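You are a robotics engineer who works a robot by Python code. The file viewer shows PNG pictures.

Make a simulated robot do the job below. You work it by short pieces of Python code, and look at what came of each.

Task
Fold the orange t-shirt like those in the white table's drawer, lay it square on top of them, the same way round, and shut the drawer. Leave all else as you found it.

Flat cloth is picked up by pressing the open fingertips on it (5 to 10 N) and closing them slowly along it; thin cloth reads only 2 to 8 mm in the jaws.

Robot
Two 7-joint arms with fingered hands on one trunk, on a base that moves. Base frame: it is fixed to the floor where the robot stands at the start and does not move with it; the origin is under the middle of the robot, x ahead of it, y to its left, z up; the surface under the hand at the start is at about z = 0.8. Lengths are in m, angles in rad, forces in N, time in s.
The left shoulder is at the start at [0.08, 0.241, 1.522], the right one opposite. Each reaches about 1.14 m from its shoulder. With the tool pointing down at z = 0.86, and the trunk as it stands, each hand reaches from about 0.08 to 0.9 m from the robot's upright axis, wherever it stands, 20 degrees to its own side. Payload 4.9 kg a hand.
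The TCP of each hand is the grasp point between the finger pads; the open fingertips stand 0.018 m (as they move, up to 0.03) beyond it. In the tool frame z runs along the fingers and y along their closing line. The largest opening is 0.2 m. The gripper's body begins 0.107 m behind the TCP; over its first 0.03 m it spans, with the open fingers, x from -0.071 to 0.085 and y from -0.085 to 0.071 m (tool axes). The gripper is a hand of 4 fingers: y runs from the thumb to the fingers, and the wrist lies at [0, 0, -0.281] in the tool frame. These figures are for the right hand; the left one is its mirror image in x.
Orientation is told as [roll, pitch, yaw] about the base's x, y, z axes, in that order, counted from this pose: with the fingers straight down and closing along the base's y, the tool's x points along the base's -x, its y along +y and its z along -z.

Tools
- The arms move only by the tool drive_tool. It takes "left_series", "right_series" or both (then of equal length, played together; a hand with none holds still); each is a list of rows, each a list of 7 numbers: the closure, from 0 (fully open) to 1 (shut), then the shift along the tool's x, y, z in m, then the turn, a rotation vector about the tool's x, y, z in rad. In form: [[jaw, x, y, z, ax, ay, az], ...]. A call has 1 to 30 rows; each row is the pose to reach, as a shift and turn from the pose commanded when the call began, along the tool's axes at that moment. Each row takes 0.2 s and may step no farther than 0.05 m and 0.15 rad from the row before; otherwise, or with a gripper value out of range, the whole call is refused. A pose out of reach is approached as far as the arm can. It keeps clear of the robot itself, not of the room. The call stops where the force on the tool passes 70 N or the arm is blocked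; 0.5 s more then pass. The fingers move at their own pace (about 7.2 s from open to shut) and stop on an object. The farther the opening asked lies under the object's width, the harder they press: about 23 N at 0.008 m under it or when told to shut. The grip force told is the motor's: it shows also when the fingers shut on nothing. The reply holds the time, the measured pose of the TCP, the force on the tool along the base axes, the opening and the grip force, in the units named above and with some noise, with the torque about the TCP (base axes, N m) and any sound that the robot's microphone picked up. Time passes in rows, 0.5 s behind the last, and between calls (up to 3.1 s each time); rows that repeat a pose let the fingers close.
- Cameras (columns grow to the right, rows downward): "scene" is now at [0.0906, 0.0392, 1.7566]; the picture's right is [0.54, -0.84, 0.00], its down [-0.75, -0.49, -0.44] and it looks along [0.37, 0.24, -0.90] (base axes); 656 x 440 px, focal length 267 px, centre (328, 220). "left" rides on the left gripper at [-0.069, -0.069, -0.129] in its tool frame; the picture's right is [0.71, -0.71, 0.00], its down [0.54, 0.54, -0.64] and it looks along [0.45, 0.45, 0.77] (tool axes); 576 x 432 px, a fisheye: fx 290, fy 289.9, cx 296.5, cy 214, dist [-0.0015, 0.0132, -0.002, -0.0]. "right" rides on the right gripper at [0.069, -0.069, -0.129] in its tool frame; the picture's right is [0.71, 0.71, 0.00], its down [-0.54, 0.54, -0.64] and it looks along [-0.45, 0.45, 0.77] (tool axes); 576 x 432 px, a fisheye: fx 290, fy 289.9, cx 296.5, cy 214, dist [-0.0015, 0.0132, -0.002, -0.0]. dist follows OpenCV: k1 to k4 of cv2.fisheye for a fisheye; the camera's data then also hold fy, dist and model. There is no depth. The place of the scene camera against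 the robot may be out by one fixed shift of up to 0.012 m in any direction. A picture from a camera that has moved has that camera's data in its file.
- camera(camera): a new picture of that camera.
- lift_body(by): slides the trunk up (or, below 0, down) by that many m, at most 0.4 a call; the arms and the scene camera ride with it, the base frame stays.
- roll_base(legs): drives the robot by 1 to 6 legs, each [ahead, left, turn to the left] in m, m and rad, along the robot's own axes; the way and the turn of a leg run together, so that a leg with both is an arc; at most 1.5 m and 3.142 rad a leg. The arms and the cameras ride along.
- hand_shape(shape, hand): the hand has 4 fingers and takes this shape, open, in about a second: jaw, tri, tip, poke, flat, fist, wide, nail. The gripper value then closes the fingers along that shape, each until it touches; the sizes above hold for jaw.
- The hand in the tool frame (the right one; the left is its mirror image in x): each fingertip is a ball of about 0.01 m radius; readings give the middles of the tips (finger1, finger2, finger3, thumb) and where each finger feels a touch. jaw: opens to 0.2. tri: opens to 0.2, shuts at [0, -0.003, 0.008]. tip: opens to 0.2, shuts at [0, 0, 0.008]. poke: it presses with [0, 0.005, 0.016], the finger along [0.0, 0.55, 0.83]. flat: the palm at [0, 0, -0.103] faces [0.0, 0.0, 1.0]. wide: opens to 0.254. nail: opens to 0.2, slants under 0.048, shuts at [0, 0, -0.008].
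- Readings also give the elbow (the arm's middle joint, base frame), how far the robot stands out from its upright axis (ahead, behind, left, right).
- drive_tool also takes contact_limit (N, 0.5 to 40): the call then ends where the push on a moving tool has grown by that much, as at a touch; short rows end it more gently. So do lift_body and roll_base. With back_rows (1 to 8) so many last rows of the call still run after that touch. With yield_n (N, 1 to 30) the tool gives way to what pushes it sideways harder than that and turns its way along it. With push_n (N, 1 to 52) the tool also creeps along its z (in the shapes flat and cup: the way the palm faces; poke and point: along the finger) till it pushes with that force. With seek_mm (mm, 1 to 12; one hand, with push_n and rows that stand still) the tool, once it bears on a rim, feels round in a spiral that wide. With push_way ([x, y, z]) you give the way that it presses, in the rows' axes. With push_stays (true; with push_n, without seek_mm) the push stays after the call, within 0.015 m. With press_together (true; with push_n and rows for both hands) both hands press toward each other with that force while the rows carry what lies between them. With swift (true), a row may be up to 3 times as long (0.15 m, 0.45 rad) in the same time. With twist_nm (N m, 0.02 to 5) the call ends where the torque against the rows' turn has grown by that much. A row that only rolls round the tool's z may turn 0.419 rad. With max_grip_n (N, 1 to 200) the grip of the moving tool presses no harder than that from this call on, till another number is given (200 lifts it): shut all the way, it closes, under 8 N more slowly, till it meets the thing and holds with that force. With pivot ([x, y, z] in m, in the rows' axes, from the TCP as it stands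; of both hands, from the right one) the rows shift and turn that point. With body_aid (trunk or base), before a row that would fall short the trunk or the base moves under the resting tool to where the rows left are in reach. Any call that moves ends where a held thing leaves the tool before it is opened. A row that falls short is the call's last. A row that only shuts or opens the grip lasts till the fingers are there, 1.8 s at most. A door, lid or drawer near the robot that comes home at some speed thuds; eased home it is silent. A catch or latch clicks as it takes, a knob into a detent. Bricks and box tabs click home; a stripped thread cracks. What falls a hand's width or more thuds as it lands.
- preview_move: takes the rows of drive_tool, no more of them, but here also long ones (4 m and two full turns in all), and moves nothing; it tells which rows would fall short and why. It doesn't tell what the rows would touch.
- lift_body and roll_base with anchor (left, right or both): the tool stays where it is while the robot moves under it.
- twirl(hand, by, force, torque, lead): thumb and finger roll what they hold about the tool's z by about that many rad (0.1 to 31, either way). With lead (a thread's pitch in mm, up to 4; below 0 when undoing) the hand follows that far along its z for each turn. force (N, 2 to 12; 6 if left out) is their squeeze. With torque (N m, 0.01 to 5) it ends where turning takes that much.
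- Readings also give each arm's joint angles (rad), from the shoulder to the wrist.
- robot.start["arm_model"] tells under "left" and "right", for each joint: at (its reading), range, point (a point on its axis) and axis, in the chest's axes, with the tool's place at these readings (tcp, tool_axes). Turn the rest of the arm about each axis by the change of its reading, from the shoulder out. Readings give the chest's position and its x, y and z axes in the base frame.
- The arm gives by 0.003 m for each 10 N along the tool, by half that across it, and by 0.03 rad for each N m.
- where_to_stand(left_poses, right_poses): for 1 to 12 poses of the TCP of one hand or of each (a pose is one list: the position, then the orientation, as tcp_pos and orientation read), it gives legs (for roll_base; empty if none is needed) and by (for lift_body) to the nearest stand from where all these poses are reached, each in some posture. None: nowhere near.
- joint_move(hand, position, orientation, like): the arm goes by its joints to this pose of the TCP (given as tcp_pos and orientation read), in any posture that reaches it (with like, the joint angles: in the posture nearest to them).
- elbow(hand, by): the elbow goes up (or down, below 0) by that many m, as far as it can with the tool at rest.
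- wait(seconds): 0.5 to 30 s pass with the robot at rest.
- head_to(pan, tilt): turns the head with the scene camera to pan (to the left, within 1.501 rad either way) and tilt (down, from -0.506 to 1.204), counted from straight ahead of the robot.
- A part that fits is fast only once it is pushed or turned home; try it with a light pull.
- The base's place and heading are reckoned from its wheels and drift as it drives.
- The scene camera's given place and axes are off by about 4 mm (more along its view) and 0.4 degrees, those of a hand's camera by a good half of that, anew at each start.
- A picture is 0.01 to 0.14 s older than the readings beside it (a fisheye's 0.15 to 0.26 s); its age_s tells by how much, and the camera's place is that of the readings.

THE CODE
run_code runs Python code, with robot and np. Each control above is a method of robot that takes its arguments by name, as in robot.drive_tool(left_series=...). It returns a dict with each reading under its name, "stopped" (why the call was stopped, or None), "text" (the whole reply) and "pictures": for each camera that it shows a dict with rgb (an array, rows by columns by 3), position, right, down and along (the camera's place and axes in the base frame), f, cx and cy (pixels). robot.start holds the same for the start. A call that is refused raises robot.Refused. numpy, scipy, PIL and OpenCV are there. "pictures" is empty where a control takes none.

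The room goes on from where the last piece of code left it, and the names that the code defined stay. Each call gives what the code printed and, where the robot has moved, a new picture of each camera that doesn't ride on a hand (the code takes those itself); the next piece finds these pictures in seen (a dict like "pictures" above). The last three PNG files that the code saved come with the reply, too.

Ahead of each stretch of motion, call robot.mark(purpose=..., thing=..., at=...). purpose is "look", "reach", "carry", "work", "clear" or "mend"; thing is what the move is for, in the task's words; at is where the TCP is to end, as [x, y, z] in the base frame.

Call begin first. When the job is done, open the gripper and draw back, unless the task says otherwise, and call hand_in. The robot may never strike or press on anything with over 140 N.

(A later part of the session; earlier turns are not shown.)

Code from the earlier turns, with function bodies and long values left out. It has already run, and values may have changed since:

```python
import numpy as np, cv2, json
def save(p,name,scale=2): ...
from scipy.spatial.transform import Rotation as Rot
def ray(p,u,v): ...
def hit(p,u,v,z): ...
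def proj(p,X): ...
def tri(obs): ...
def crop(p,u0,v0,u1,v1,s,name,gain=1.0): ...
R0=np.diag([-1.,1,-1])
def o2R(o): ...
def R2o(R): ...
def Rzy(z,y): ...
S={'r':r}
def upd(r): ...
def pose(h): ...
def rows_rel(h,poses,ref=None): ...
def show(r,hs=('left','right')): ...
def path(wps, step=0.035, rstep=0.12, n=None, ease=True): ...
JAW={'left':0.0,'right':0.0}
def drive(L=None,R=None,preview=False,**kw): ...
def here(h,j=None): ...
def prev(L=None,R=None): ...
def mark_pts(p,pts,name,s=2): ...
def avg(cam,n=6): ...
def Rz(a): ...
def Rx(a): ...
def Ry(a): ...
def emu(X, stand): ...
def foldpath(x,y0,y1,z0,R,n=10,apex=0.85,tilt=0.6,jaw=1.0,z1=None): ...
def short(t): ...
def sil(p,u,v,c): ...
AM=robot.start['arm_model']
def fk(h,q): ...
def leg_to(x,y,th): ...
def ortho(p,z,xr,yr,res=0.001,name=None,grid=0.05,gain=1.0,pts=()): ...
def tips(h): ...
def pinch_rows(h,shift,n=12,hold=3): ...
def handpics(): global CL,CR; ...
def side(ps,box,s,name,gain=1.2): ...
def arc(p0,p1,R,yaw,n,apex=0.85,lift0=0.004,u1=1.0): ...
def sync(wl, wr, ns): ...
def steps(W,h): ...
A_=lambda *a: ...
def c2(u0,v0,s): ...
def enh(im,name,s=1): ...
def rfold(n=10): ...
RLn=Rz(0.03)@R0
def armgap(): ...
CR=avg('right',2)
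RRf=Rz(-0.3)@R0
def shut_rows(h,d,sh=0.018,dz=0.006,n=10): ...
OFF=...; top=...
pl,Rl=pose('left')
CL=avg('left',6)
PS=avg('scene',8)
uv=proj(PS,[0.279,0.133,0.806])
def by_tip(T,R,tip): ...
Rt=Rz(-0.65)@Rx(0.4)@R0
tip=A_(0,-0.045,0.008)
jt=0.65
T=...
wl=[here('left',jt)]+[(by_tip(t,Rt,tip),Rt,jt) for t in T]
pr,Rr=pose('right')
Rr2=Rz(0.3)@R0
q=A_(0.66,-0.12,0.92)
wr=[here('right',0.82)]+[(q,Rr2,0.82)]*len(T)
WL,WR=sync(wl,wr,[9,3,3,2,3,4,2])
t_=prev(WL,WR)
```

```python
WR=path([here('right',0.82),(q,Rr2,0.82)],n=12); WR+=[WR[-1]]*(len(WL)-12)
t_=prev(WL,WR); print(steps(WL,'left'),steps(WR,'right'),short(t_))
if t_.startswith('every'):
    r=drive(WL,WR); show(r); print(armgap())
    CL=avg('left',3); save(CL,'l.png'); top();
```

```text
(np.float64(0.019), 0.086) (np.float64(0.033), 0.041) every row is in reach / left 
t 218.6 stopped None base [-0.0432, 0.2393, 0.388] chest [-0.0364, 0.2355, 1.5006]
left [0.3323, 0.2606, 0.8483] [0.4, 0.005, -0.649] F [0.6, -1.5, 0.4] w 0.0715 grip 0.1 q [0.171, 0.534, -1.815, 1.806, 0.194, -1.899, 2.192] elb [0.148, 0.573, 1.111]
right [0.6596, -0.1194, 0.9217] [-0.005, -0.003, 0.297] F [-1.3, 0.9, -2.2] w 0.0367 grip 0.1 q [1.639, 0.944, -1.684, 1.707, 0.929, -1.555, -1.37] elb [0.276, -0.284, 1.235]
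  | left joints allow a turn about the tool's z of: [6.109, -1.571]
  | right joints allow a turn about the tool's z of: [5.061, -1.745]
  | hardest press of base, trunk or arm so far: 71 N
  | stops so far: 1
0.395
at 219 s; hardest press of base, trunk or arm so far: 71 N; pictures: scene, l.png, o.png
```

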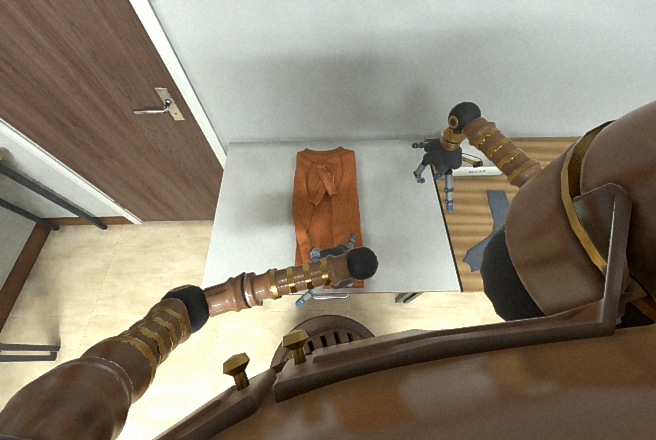

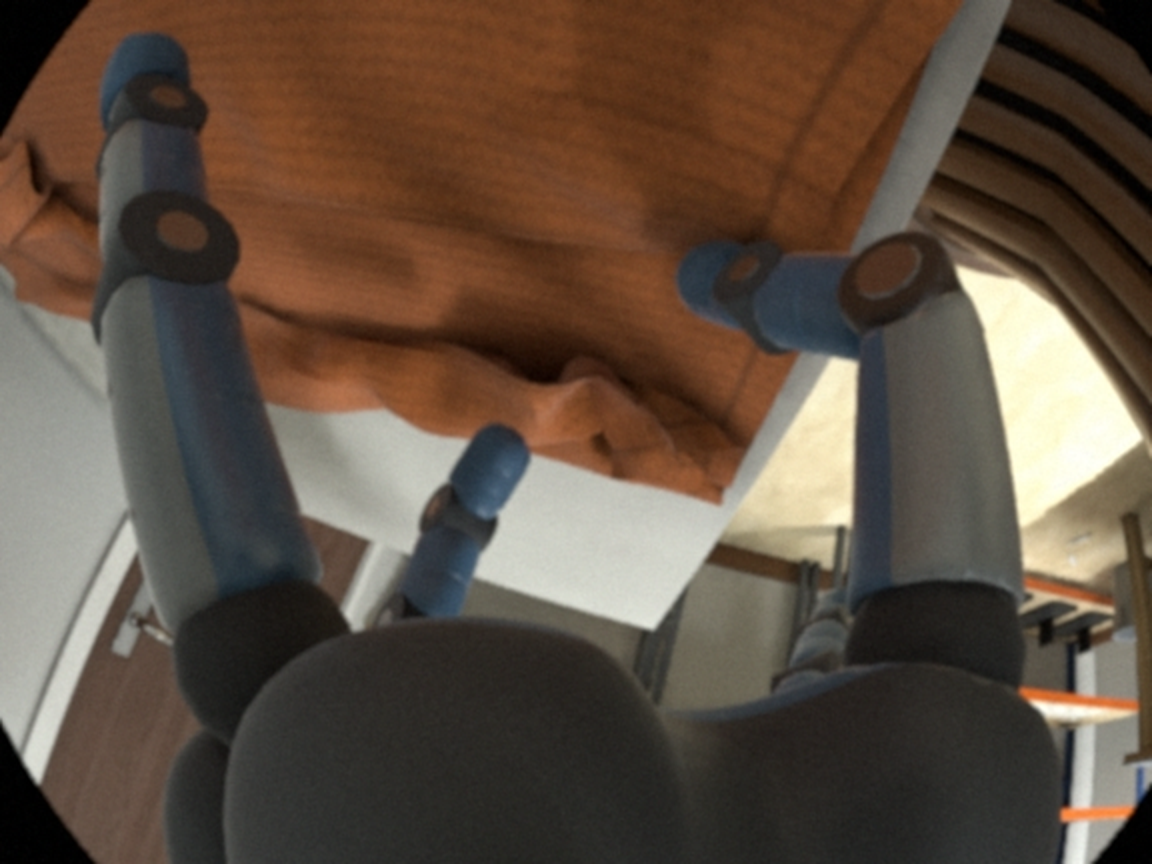

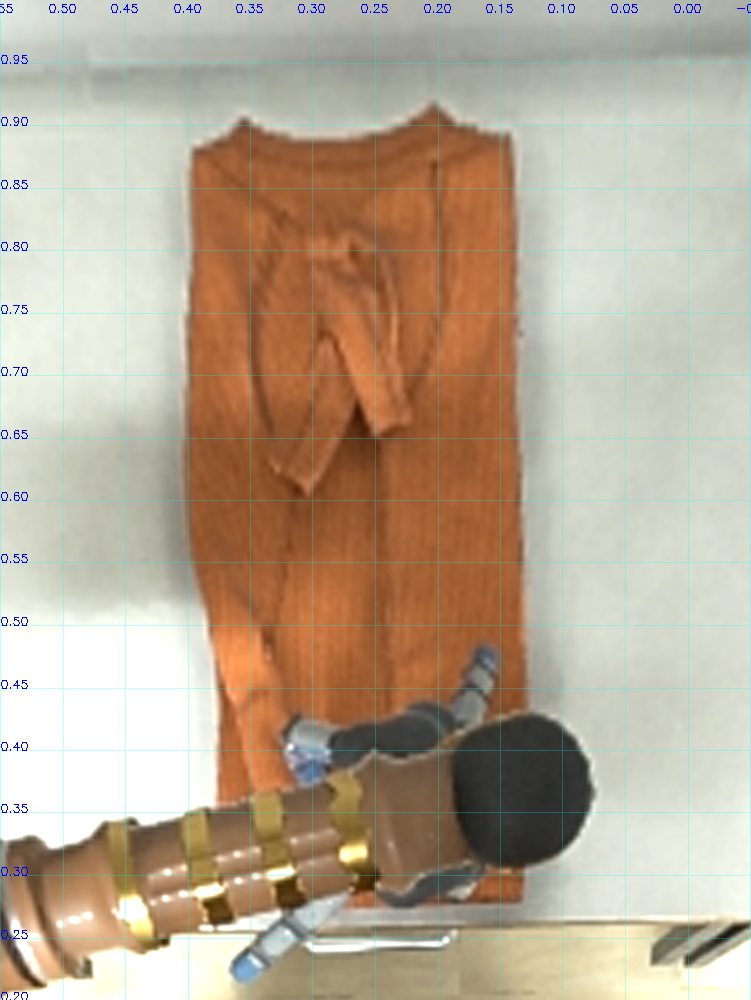

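```python
robot.mark(purpose="work",thing="orange t-shirt (slide the hem over the table's edge)",at=[0.395,0.274,0.82])
Rd=Rz(-0.4)@R0; p,R=pose('left')
WL=path([here('left',0.65),(p+A_(0.005,0.0,0.03),R,0.65),(A_(0.43,0.275,0.875),Rd,0.85),(A_(0.45,0.276,0.845),Rd,0.85)],step=0.018,rstep=0.08)
WL=[(a,b,0.65 if i<2 else 0.85) for i,(a,b,c) in enumerate(WL)]
WL+=[(A_(0.45,0.276,z),Rd,0.85) for z in (0.836,0.828,0.823,0.8195,0.819)]
r=drive(L=WL); show(r,['left'])
if not r['stopped']:
    p,R=pose('left')
    WL=path([(p,R,0.85),(p+A_(-0.055,-0.0013,0),R,0.85)],step=0.007)
    r=drive(L=WL); show(r,['left'])
    CL=avg('left',3); ortho(CL,0.803,(0.15,0.5),(0.1,0.45),res=0.0004,name='l2.png',pts=tips('left'),grid=0.02,gain=1.5); top();
```

```text
t 222.5 stopped None base [-0.0432, 0.2394, 0.388] chest [-0.0361, 0.2358, 1.5005]
left [0.4507, 0.2759, 0.8209] [-0.004, -0.002, -0.398] F [0.4, -1.3, 4.2] w 0.03 grip 0.1 q [0.166, 0.531, -1.408, 1.534, 0.524, -1.614, 2.032] elb [0.16, 0.578, 1.118]
  | left joints allow a turn about the tool's z of: [5.585, -1.222]
  | hardest press of base, trunk or arm so far: 71 N
  | stops so far: 1
t 224.8 stopped None base [-0.0432, 0.2393, 0.388] chest [-0.0363, 0.2358, 1.5]
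left [0.3965, 0.2751, 0.8212] [-0.002, -0.005, -0.394] F [3.4, -1.0, 5.4] w 0.0295 grip 0.2 q [0.326, 0.436, -1.539, 1.677, 0.436, -1.672, 2.049] elb [0.112, 0.584, 1.095]
  | left joints allow a turn about the tool's z of: [5.76, -1.222]
  | hardest press of base, trunk or arm so far: 71 N
  | stops so far: 1
at 226 s; hardest press of base, trunk or arm so far: 71 N; pictures: scene, l2.png, o.png
```

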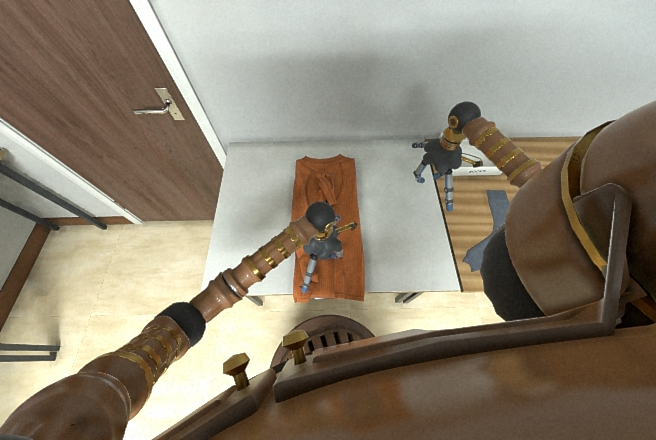

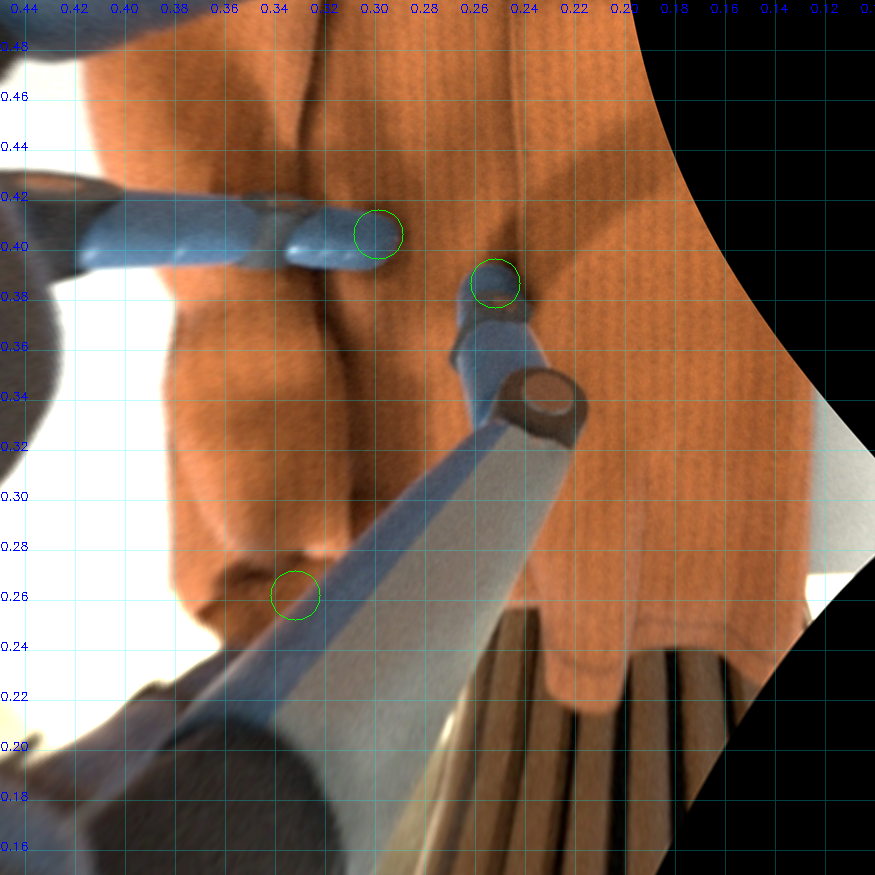

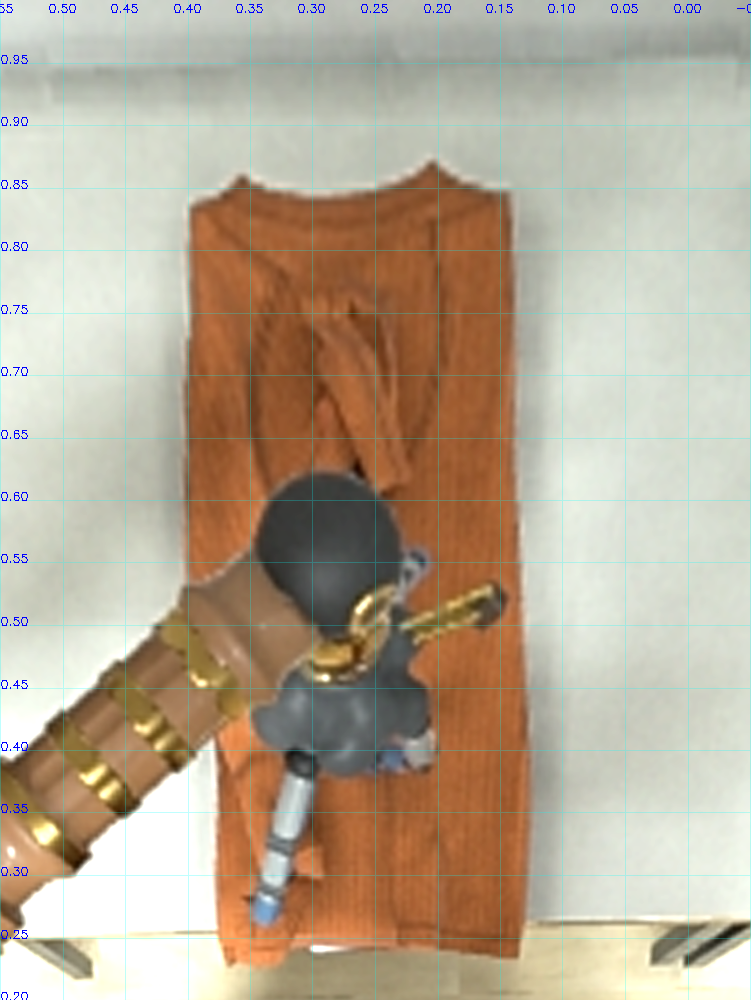

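```python
p,R=pose('left')
WL=path([(p,R,0.85),(p+A_(-0.012,0,0),R,0.85)],n=3,ease=False)
WL+=path([WL[-1],(p+A_(-0.012,0,0.04),R,0.85),(A_(0.43,0.33,0.93),Rz(-0.9)@R0,0.85)],step=0.025)
r=drive(L=WL); show(r,['left'])
robot.mark(purpose="reach",thing="orange t-shirt (hem)",at=[0.24,0.34,0.81])
r=upd(robot.roll_base(legs=[leg_to(-0.37,0.24,0.024)])); show(r)
r=upd(robot.head_to(pan=0.0,tilt=0.95))
top(xr=(0.1,0.95));
def Rgrip(h,pitch,yaw=0.0,cam='down',roll=0.0):
    # four-finger grip of a level edge: two fingers above, two below; pitch: fingers' dip under the horizontal
    Rv=Rz({'left':-3*np.pi/4,'right':-np.pi/4}[h]+{'down':0,'up':np.pi,'left':-np.pi/2,'right':np.pi/2}[cam]+roll)@R0
    return Rz(yaw)@Ry(-(np.pi/2-pitch))@Rv
for h,c in (('left',A_(-0.069,-0.069,-0.129)),('right',A_(0.069,-0.069,-0.129))): print(np.round(Rgrip(h,0.5)@c,3),np.round(Rgrip(h,0.5)[:,2],2))
```

```text
t 228.2 stopped None base [-0.0432, 0.2393, 0.388] chest [-0.0357, 0.2362, 1.5011]
left [0.4298, 0.3293, 0.9278] [-0.005, 0.003, -0.906] F [0.1, -1.4, -0.5] w 0.0307 grip 0.2 q [0.372, 0.658, -1.541, 1.838, 0.682, -1.798, 1.62] elb [0.1691, 0.65, 1.148]
  | left joints allow a turn about the tool's z of: [5.061, -1.745]
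  | hardest press of base, trunk or arm so far: 71 N
  | stops so far: 1
t 230.9 stopped None base [-0.3569, 0.2381, 0.024] chest [-0.3541, 0.2343, 1.5012]
left [0.1143, 0.1575, 0.9282] [-0.002, 0.004, -1.264] F [1.3, -1.5, 0.0] w 0.0307 grip 0.0 q [0.372, 0.658, -1.543, 1.84, 0.679, -1.801, 1.623] elb [-0.016, 0.549, 1.148]
right [0.1723, -0.3434, 0.9216] [-0.005, -0.003, -0.065] F [-2.0, 0.5, -1.4] w 0.0367 grip 0.0 q [1.639, 0.944, -1.686, 1.705, 0.927, -1.553, -1.372] elb [-0.245, -0.362, 1.235]
  | hardest press of base, trunk or arm so far: 71 N
  | stops so far: 1
[-0.16  -0.    -0.024] [ 0.88  0.   -0.48]
[-0.16   0.    -0.024] [ 0.88  0.   -0.48]
at 232 s; hardest press of base, trunk or arm so far: 71 N; pictures: scene, o.png
```

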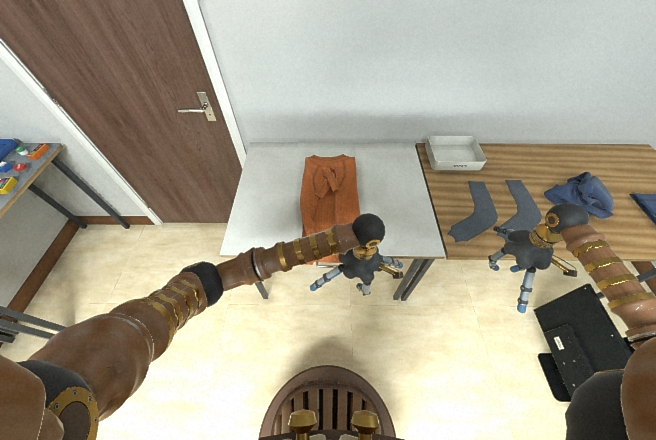

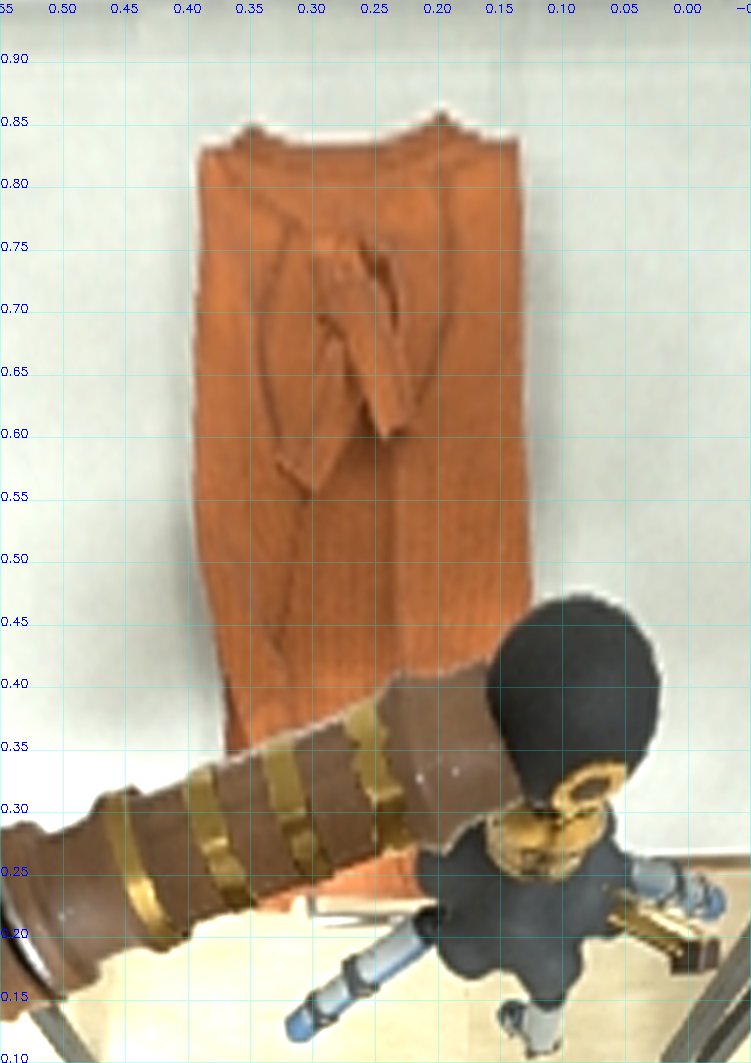

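```python
r=upd(robot.hand_shape(shape='jaw',hand='left')); r=upd(robot.hand_shape(shape='jaw',hand='right')); JAW['left']=JAW['right']=0.0
th=0.024; PIT=0.5; SPL=0.12
RGL=Rgrip('left',PIT,th-SPL); RGR=Rgrip('right',PIT,th+SPL)
yc=0.247
pL=A_(0.185,yc+0.095,0.825); pR=A_(0.188,yc-0.095,0.825)
WL,WR=sync([here('left',0.62),(A_(0.14,0.36,0.885),Rgrip('left',1.0,-0.15,roll=0.35),0.62),(pL,RGL,0.62)],
           [here('right',0.62),(A_(0.15,-0.02,0.885),Rgrip('right',1.0,0.15,roll=0.25),0.62),(pR,RGR,0.62)],[12,12])
t_=prev(WL,WR); print(steps(WL,'left'),steps(WR,'right'),t_)
```

```text
(np.float64(0.026), 0.087) (np.float64(0.037), 0.054) every row is in reach
left fingertips at the last pose, as now bent (base frame): [[0.147, 0.267, 0.753], [0.221, 0.261, 0.889], [0.236, 0.415, 0.889], [0.162, 0.422, 0.752]]
right fingertips at the last pose, as now bent (base frame): [[0.146, 0.224, 0.752], [0.22, 0.234, 0.888], [0.242, 0.081, 0.889], [0.168, 0.069, 0.752]]
at 234 s; hardest press of base, trunk or arm so far: 71 N; pictures: scene
```

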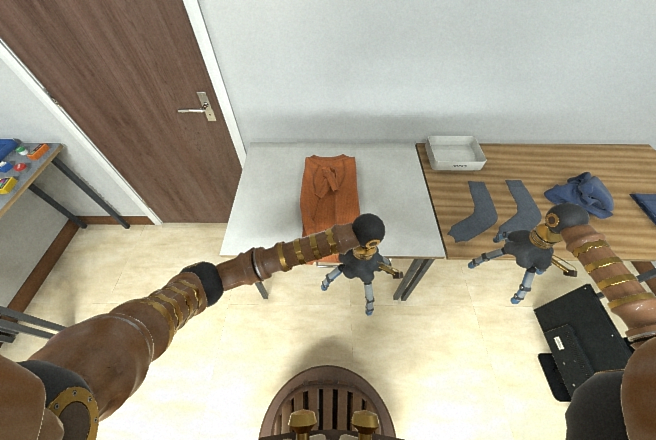

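```python
r=drive(WL,WR); show(r); print(armgap()); print(tips('left'),tips('right'))
CL=avg('left',3); CR=avg('right',3); save(CL,'l.png'); save(CR,'r.png'); top(xr=(0.1,0.6),yr=(0.0,0.5),res=0.0005);
```

```text
t 241.9 stopped None base [-0.3567, 0.2381, 0.024] chest [-0.3547, 0.24, 1.5007]
left [0.1847, 0.3423, 0.8244] [0.911, 0.669, -2.115] F [-1.1, -1.1, 0.1] w 0.0762 grip 0.1 q [0.929, 0.833, -2.559, 1.813, -0.684, -1.262, 1.141] elb [-0.089, 0.719, 1.174]
right [0.1867, 0.1514, 0.8247] [0.909, -0.672, -0.976] F [-1.1, -2.0, -4.0] w 0.0752 grip 0.0 q [1.339, -0.892, -0.546, 1.826, 0.887, -0.733, -2.58] elb [-0.3351, 0.319, 1.193]
  | left joints allow a turn about the tool's z of: [4.189, -2.094]
  | right joints allow a turn about the tool's z of: [5.934, 0.0]
  | hardest press of base, trunk or arm so far: 71 N
  | stops so far: 1
0.192
[[0.17283626 0.3093529  0.79155552]
 [0.20433762 0.30701606 0.84956003]
 [0.21004399 0.37324199 0.84961936]
 [0.17914291 0.37623134 0.7919668 ]] [[0.17254412 0.18314874 0.79078542]
 [0.20510765 0.18784435 0.8495181 ]
 [0.21436054 0.12230882 0.84978103]
 [0.1828826  0.11727718 0.79250388]]
at 242 s; hardest press of base, trunk or arm so far: 71 N; pictures: scene, l.png, r.png, o.png
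```

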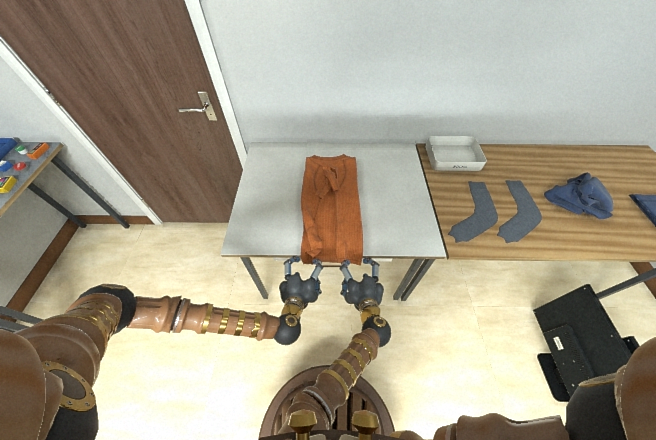

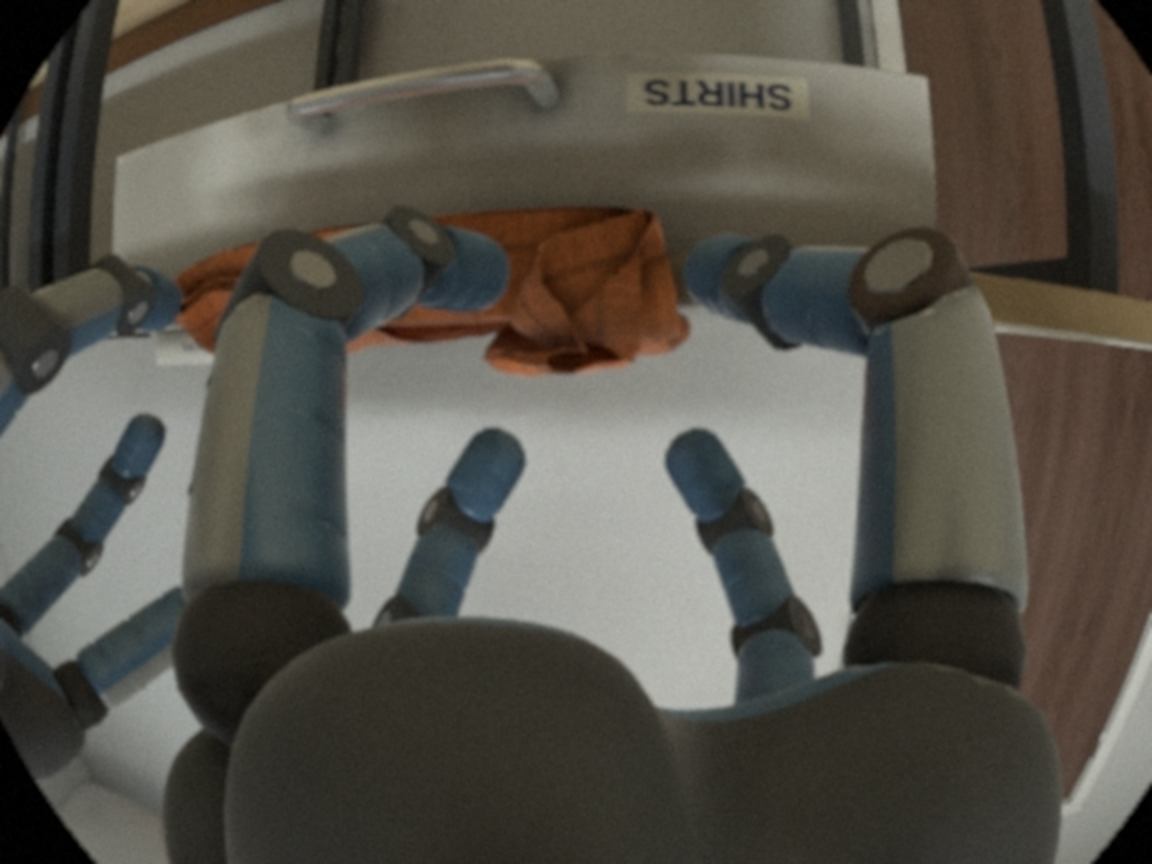

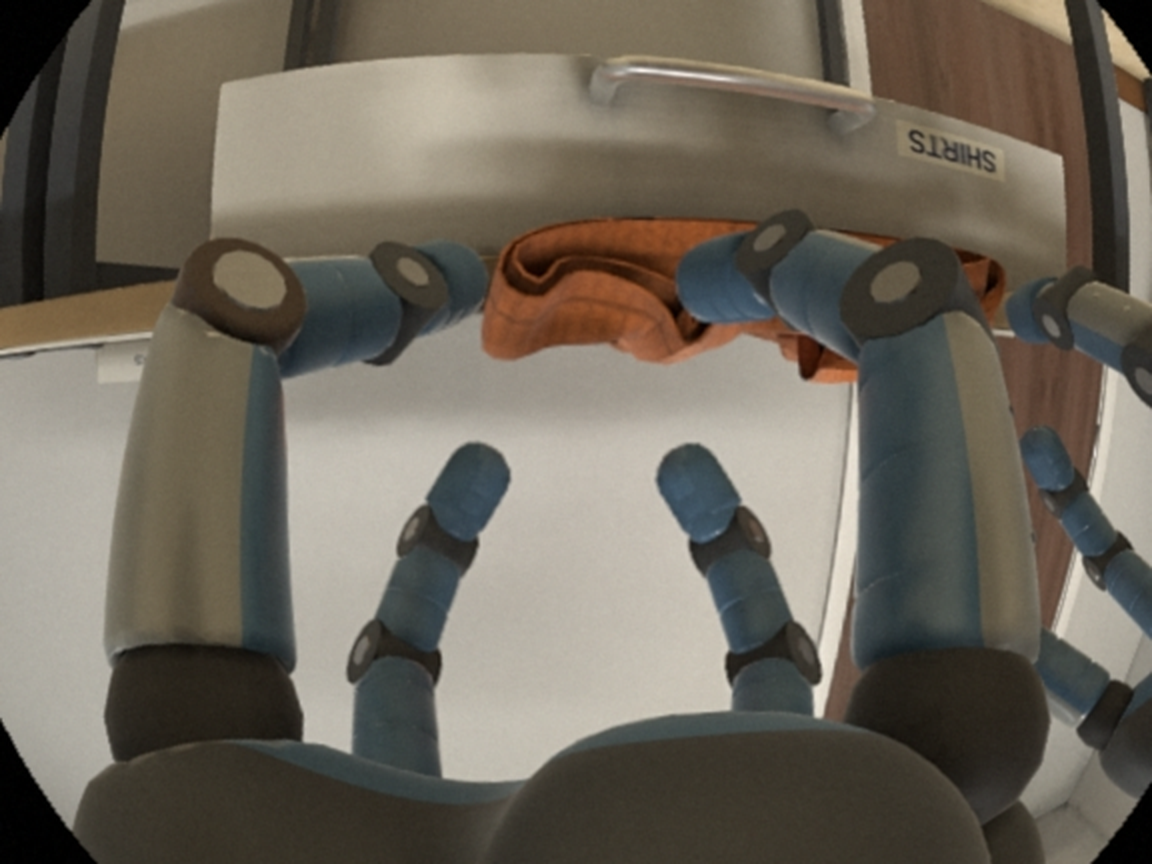

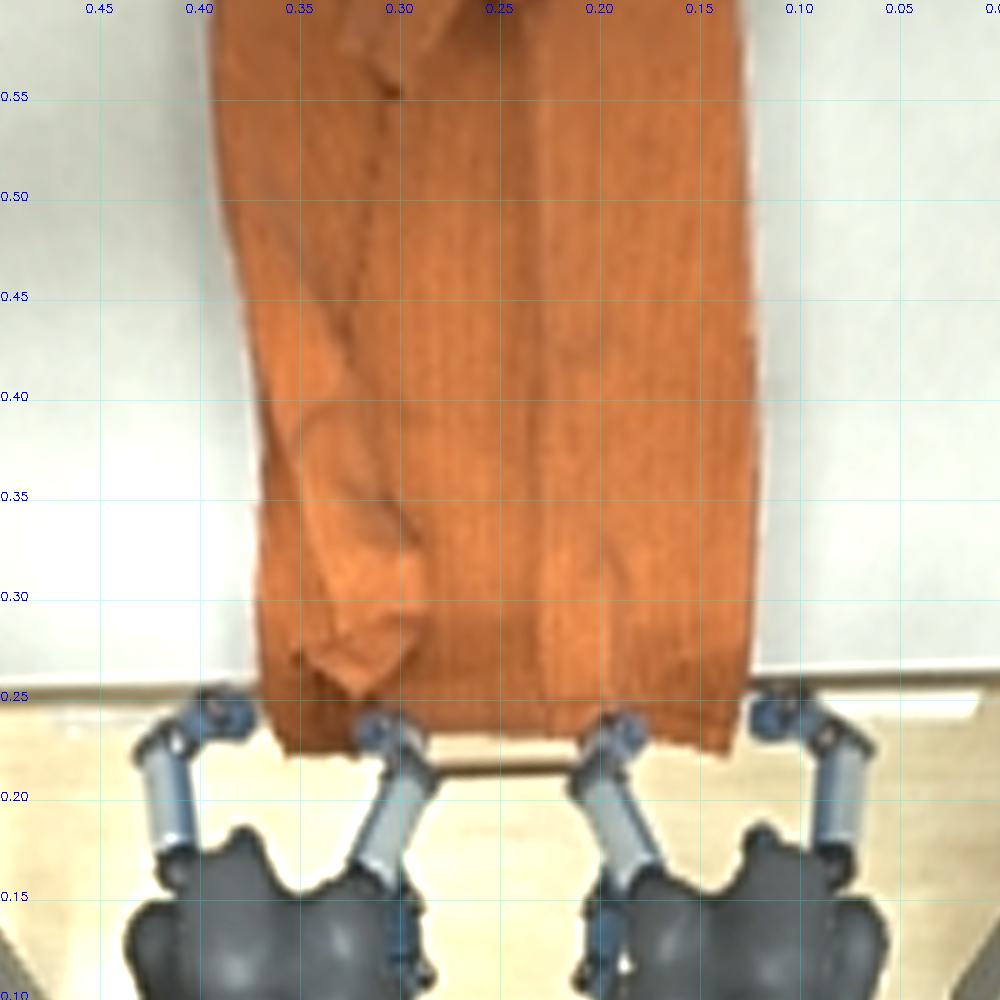

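```python
def jac(h,q):
    p,R,pts,ax=fk(h,q); return np.vstack([np.cross(ax,p-pts).T,ax.T]),p,R,pts
def ik(h,q,pt,Rt,it=30,null=None):
    q=np.array(q,float)
    for _ in range(it):
        J,p,R,pts=jac(h,q); e=np.r_[pt-p,Rot.from_matrix(Rt@R.T).as_rotvec()]
        if np.linalg.norm(e)<1e-5: break
        q+=J.T@np.linalg.solve(J@J.T+1e-5*np.eye(6),np.clip(e,-0.1,0.1))
    return q
h='right'; q=np.array(S['r'][h+'_joint angles']); p0,Rq0,_,_=fk(h,q); lim=np.array(AM[h]['range']); ch=np.array(S['r']['chest position'])
for sg in (1,-1):
    qq=q.copy(); nprev=None
    for i in range(60):
        J,_,_,pts=jac(h,qq); nv=np.linalg.svd(J)[2][-1]
        if nprev is None: nv=nv*sg*np.sign(nv[1])
        elif nv@nprev<0: nv=-nv
        nprev=nv; qq=ik(h,qq+0.1*nv,p0,Rq0)
        ok=np.all((qq>lim[:,0])&(qq<lim[:,1]))
        if i%5==4 or not ok: print(sg,i,np.round(qq,2),np.round(fk(h,qq)[2][3]+ch,2),ok)
        if not ok: break
print('handle',tri([(CL,292/2,108/2),(CR,603/2,72/2)]),tri([(CL,535/2,70/2),(CR,868/2,108/2)]))
print('left hem corner',tri([(CL,655/2,212/2),(CR,1000/2,262/2)]))
for nm,c,uv in (('L low',CL,(600,208)),('L top',CL,(560,374)),('L corner',CL,(655,212)),('R low',CR,(600,219)),('R top',CR,(650,363)),('R side',CR,(485,320)),('L tableedge',CL,(1000,326)),('R tableedge',CR,(150,341))):
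    d=ray(c,uv[0]/2,uv[1]/2); o=c['position']; print(nm,[np.round(o+d*(x-o[0])/d[0],3) for x in (0.225,0.24,0.265)])
```

```text
1 4 [ 1.04 -0.76 -0.56  1.83  0.83 -0.52 -2.27] [-0.4   0.25  1.15] True
1 9 [ 0.79 -0.66 -0.53  1.83  0.66 -0.38 -1.92] [-0.43  0.19  1.12] True
1 14 [ 0.59 -0.59 -0.48  1.83  0.41 -0.31 -1.56] [-0.45  0.13  1.11] True
1 19 [ 0.42 -0.55 -0.43  1.83  0.14 -0.27 -1.19] [-0.45  0.09  1.1 ] True
1 24 [ 0.25 -0.51 -0.36  1.83 -0.15 -0.28 -0.82] [-0.45  0.06  1.09] True
1 29 [ 0.05 -0.48 -0.27  1.83 -0.42 -0.31 -0.46] [-0.45  0.02  1.09] True
1 34 [-0.21 -0.46 -0.14  1.83 -0.64 -0.37 -0.13] [-0.43 -0.03  1.08] True
1 39 [-0.53 -0.45  0.04  1.83 -0.79 -0.47  0.15] [-0.41 -0.08  1.08] True
1 44 [-0.9  -0.47  0.23  1.83 -0.87 -0.6   0.39] [-0.37 -0.14  1.08] True
1 49 [-1.28 -0.53  0.4   1.83 -0.89 -0.76  0.59] [-0.32 -0.19  1.1 ] True
1 54 [-1.66 -0.63  0.52  1.83 -0.85 -0.95  0.81] [-0.24 -0.24  1.12] True
1 57 [-1.88 -0.71  0.56  1.83 -0.8  -1.07  0.94] [-0.18 -0.25  1.14] False
-1 4 [ 1.65 -1.03 -0.48  1.83  0.84 -0.97 -2.85] [-0.23  0.36  1.24] True
-1 8 [ 1.89 -1.13 -0.39  1.83  0.76 -1.16 -3.05] [-0.14  0.36  1.28] False
handle (array([0.28667463, 0.1706236 , 0.68335644]), [array([0.3, 1.8]), array([ 0.2, -2.2])]) (array([0.27612328, 0.30708544, 0.68680684]), [array([0.1, 1. ]), array([ 0.1, -0.9])])
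left hem corner (array([0.23615324, 0.35992767, 0.76436896]), [array([0.1, 2.2]), array([ 0.2, -1.6])])
L low [array([0.225, 0.341, 0.763]), array([0.24, 0.34, 0.76]), array([0.265, 0.337, 0.756])]
L top [array([0.225, 0.327, 0.822]), array([0.24 , 0.325, 0.823]), array([0.265, 0.321, 0.826])]
L corner [array([0.225, 0.36 , 0.765]), array([0.24 , 0.36 , 0.762]), array([0.265, 0.36 , 0.758])]
R low [array([0.225, 0.159, 0.769]), array([0.24 , 0.162, 0.766]), array([0.265, 0.166, 0.762])]
R top [array([0.225, 0.177, 0.818]), array([0.24 , 0.181, 0.82 ]), array([0.265, 0.187, 0.822])]
R side [array([0.225, 0.12 , 0.803]), array([0.24 , 0.12 , 0.803]), array([0.265, 0.119, 0.804])]
L tableedge [array([0.225, 0.495, 0.798]), array([0.24 , 0.505, 0.797]), array([0.265, 0.522, 0.797])]
R tableedge [array([ 0.225, -0.01 ,  0.804]), array([ 0.24 , -0.02 ,  0.804]), array([ 0.265, -0.038,  0.804])]
at 242 s; hardest press of base, trunk or arm so far: 71 N; pictures: none, as the robot has not moved
```

```python
r=upd(robot.elbow(hand='right',by=-0.12)); show(r,['right'])
PIT=0.25; SPL=0.14
RGL=Rgrip('left',PIT,th-SPL); RGR=Rgrip('right',PIT,th+SPL)
def tcp_from_low(xl,zl,y,w,pit=PIT):
    d=(w/2+0.01)*np.sqrt(0.5)
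    return A_(xl+d*np.sin(pit)-0.008*np.cos(pit),y,zl+d*np.cos(pit)+0.008*np.sin(pit))
yL,yR=0.333,0.153; w0=0.115; j0=1-w0/0.2
a=tcp_from_low(0.195,0.741,yL+0.004,w0); b=tcp_from_low(0.198,0.743,yR-0.004,w0)
WL,WR=sync([here('left',j0),(a,RGL,j0)],[here('right',j0),(b,RGR,j0)],[8])
t_=prev(WL,WR); print(steps(WL,'left'),steps(WR,'right'),t_)
```

```text
t 242.4 stopped None base [-0.3567, 0.2381, 0.024] chest [-0.3548, 0.2402, 1.5007]
right [0.1866, 0.1516, 0.8248] [0.909, -0.672, -0.974] F [-1.9, -1.6, -4.0] w 0.0752 grip 0.0 q [1.339, -0.892, -0.548, 1.826, 0.887, -0.733, -2.581] elb [-0.335, 0.32, 1.193]
  | right hand out of reach, approached as far as the arm can: row 1
  | hardest press of base, trunk or arm so far: 71 N
  | stops so far: 1
(np.float64(0.007), 0.032) (np.float64(0.007), 0.032) left hand would fall short: row 2, 3, 4, 5, 6, 7, 8 (row 2: joint 3 at its end (1 is at the shoulder); short by 0.004 m and 0.035 rad; another posture of the arm reaches the last pose; with body_aid the robot looks for a place from which the rows are in reach)
left fingertips at the last pose, as now bent (base frame): [[0.195, 0.304, 0.755], [0.211, 0.302, 0.82], [0.219, 0.368, 0.82], [0.203, 0.37, 0.755]]
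right fingertips at the last pose, as now bent (base frame): [[0.197, 0.182, 0.756], [0.213, 0.184, 0.821], [0.224, 0.119, 0.821], [0.208, 0.116, 0.757]]
at 242 s; hardest press of base, trunk or arm so far: 71 N; pictures: scene
```

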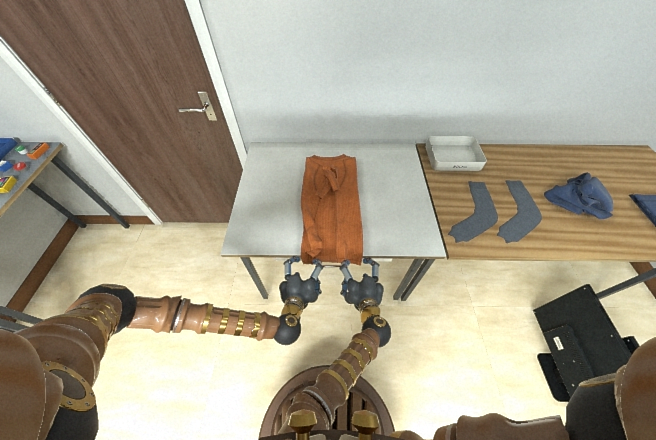

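```python
r=upd(robot.roll_base(legs=[leg_to(-0.57,0.233,0.024)],anchor='both')); show(r); print(armgap())
```

```text
t 247.6 stopped None base [-0.5732, 0.23, 0.034] chest [-0.5659, 0.2346, 1.5006]
left [0.1837, 0.3429, 0.8242] [0.913, 0.667, -2.115] F [-1.0, -1.3, -0.1] w 0.0762 grip 0.0 q [0.679, 0.887, -2.18, 1.443, -0.489, -0.922, 1.122] elb [-0.224, 0.665, 1.2]
right [0.1865, 0.1521, 0.8245] [0.909, -0.672, -0.974] F [0.1, -0.3, -3.5] w 0.0752 grip 0.0 q [1.838, -0.791, -1.031, 1.459, 0.595, -0.623, -2.464] elb [-0.379, 0.28, 1.1709]
  | hardest press of base, trunk or arm so far: 71 N
  | stops so far: 1
0.19
at 248 s; hardest press of base, trunk or arm so far: 71 N; pictures: scene
```

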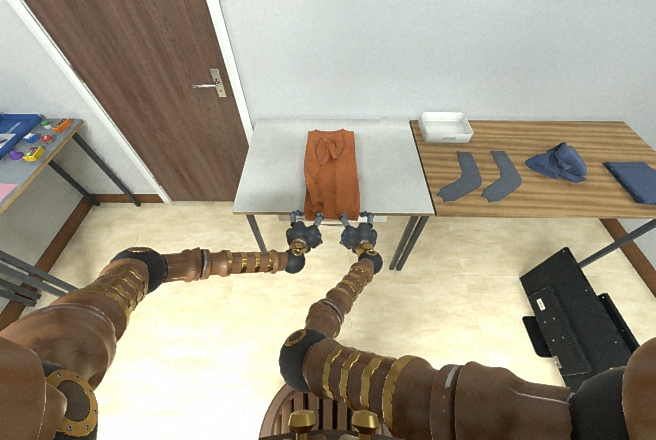

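```python
r=upd(robot.elbow(hand='right',by=-0.15)); r=upd(robot.elbow(hand='left',by=-0.15)); show(r); print(armgap())
CL=avg('left',3); CR=avg('right',3); save(CL,'l.png'); save(CR,'r.png')
```

```text
t 253.6 stopped None base [-0.5731, 0.2301, 0.034] chest [-0.5672, 0.2326, 1.5002]
left [0.1848, 0.3416, 0.8237] [0.911, 0.669, -2.117] F [-1.6, -1.9, 0.1] w 0.0762 grip 0.1 q [1.061, 0.037, -1.381, 1.436, -0.387, -0.414, -0.302] elb [-0.451, 0.478, 1.054]
right [0.1877, 0.1514, 0.8243] [0.909, -0.67, -0.974] F [-0.1, -1.7, -4.8] w 0.0752 grip 0.1 q [1.326, -0.105, -1.45, 1.454, -0.148, -0.37, -0.74] elb [-0.456, 0.045, 1.055]
  | hardest press of base, trunk or arm so far: 71 N
  | stops so far: 1
0.189
at 254 s; hardest press of base, trunk or arm so far: 71 N; pictures: scene, l.png, r.png
```

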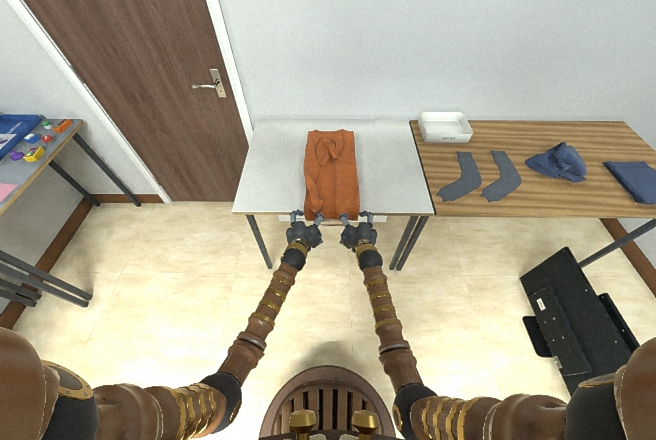

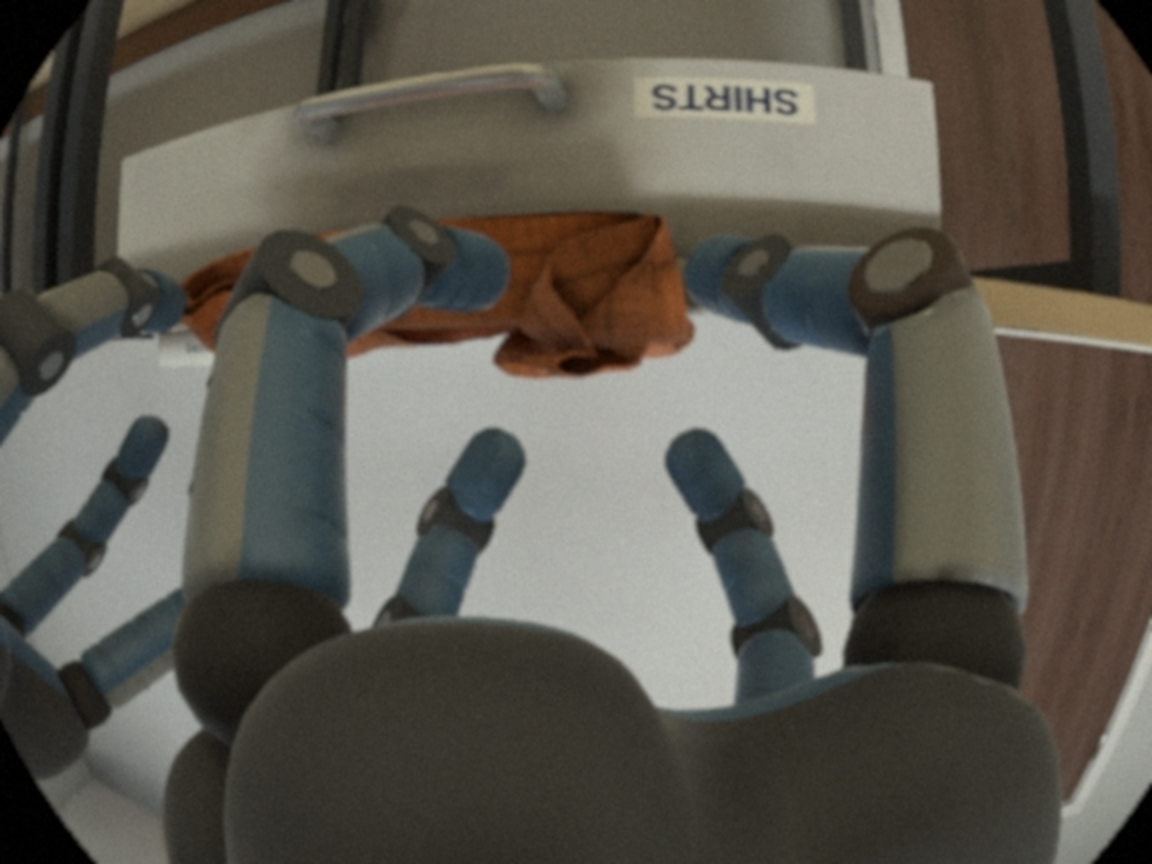

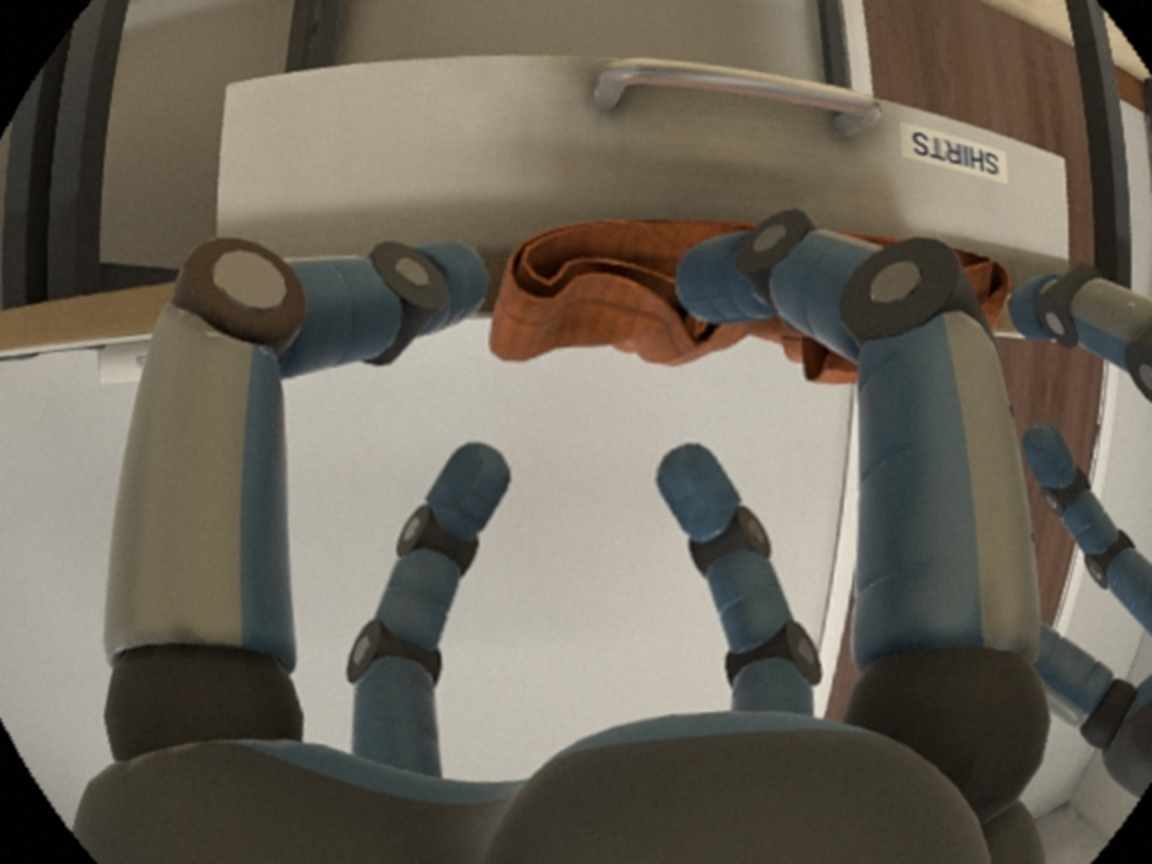

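```python
yL,yR=0.335,0.156
a=tcp_from_low(0.212,0.741,yL+0.003,w0); b=tcp_from_low(0.215,0.743,yR-0.003,w0)
WL,WR=sync([here('left',j0),(a,RGL,j0)],[here('right',j0),(b,RGR,j0)],[8])
def scoop(y,dx,R):
    return [(tcp_from_low(x+dx,z,y,w0),R,j0) for x,z in [(0.252,0.741),(0.249,0.765),(0.242,0.785),(0.246,0.79)]]
SL,SR=sync([WL[-1]]+scoop(yL,0,RGL),[WR[-1]]+scoop(yR,0.004,RGR),[4,3,3,2])
t_=prev(WL+SL,WR+SR); print(steps(WL,'left'),steps(WR,'right'),t_)
if t_.startswith('every'):
    r=drive(WL,WR); show(r); print(armgap()); print(tips('left'),tips('right'))
    CL2=avg('left',3); CR2=avg('right',3); save(CL2,'l.png'); save(CR2,'r.png'); top(xr=(0.1,0.6),yr=(0.0,0.5),res=0.0005);
```

```text
(np.float64(0.009), 0.032) (np.float64(0.008), 0.032) every row is in reach
left fingertips at the last pose, as now bent (base frame): [[0.245, 0.303, 0.805], [0.261, 0.301, 0.869], [0.269, 0.367, 0.869], [0.253, 0.369, 0.805]]
right fingertips at the last pose, as now bent (base frame): [[0.247, 0.19, 0.804], [0.264, 0.192, 0.869], [0.274, 0.126, 0.869], [0.258, 0.124, 0.805]]
t 256.6 stopped None base [-0.5731, 0.2301, 0.034] chest [-0.5668, 0.2327, 1.5006]
left [0.2152, 0.3386, 0.7897] [1.22, 0.752, -1.929] F [-1.8, -2.7, 0.1] w 0.1145 grip 0.0 q [0.588, 0.192, -1.107, 1.063, -1.862, -0.321, 1.363] elb [-0.393, 0.505, 1.065]
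right [0.2177, 0.1533, 0.7917] [1.225, -0.752, -1.168] F [-1.3, -2.7, -5.8] w 0.1143 grip 0.1 q [0.702, 0.18, -1.183, 1.089, -1.899, -0.302, 1.386] elb [-0.386, -0.036, 1.064]
  | left joints allow a turn about the tool's z of: [4.887, -1.571]
  | right joints allow a turn about the tool's z of: [1.571, -4.712]
  | hardest press of base, trunk or arm so far: 71 N
  | stops so far: 1
0.186
[[0.20536418 0.29172678 0.74135905]
 [0.229154   0.29006732 0.83364957]
 [0.23969377 0.38330626 0.83339892]
 [0.21568533 0.38591704 0.74184812]] [[0.20600952 0.20010986 0.74367948]
 [0.2296887  0.20325739 0.83551929]
 [0.24383453 0.10970583 0.8349269 ]
 [0.22084302 0.1056644  0.74396918]]
at 257 s; hardest press of base, trunk or arm so far: 71 N; pictures: scene, l.png, r.png, o.png
```

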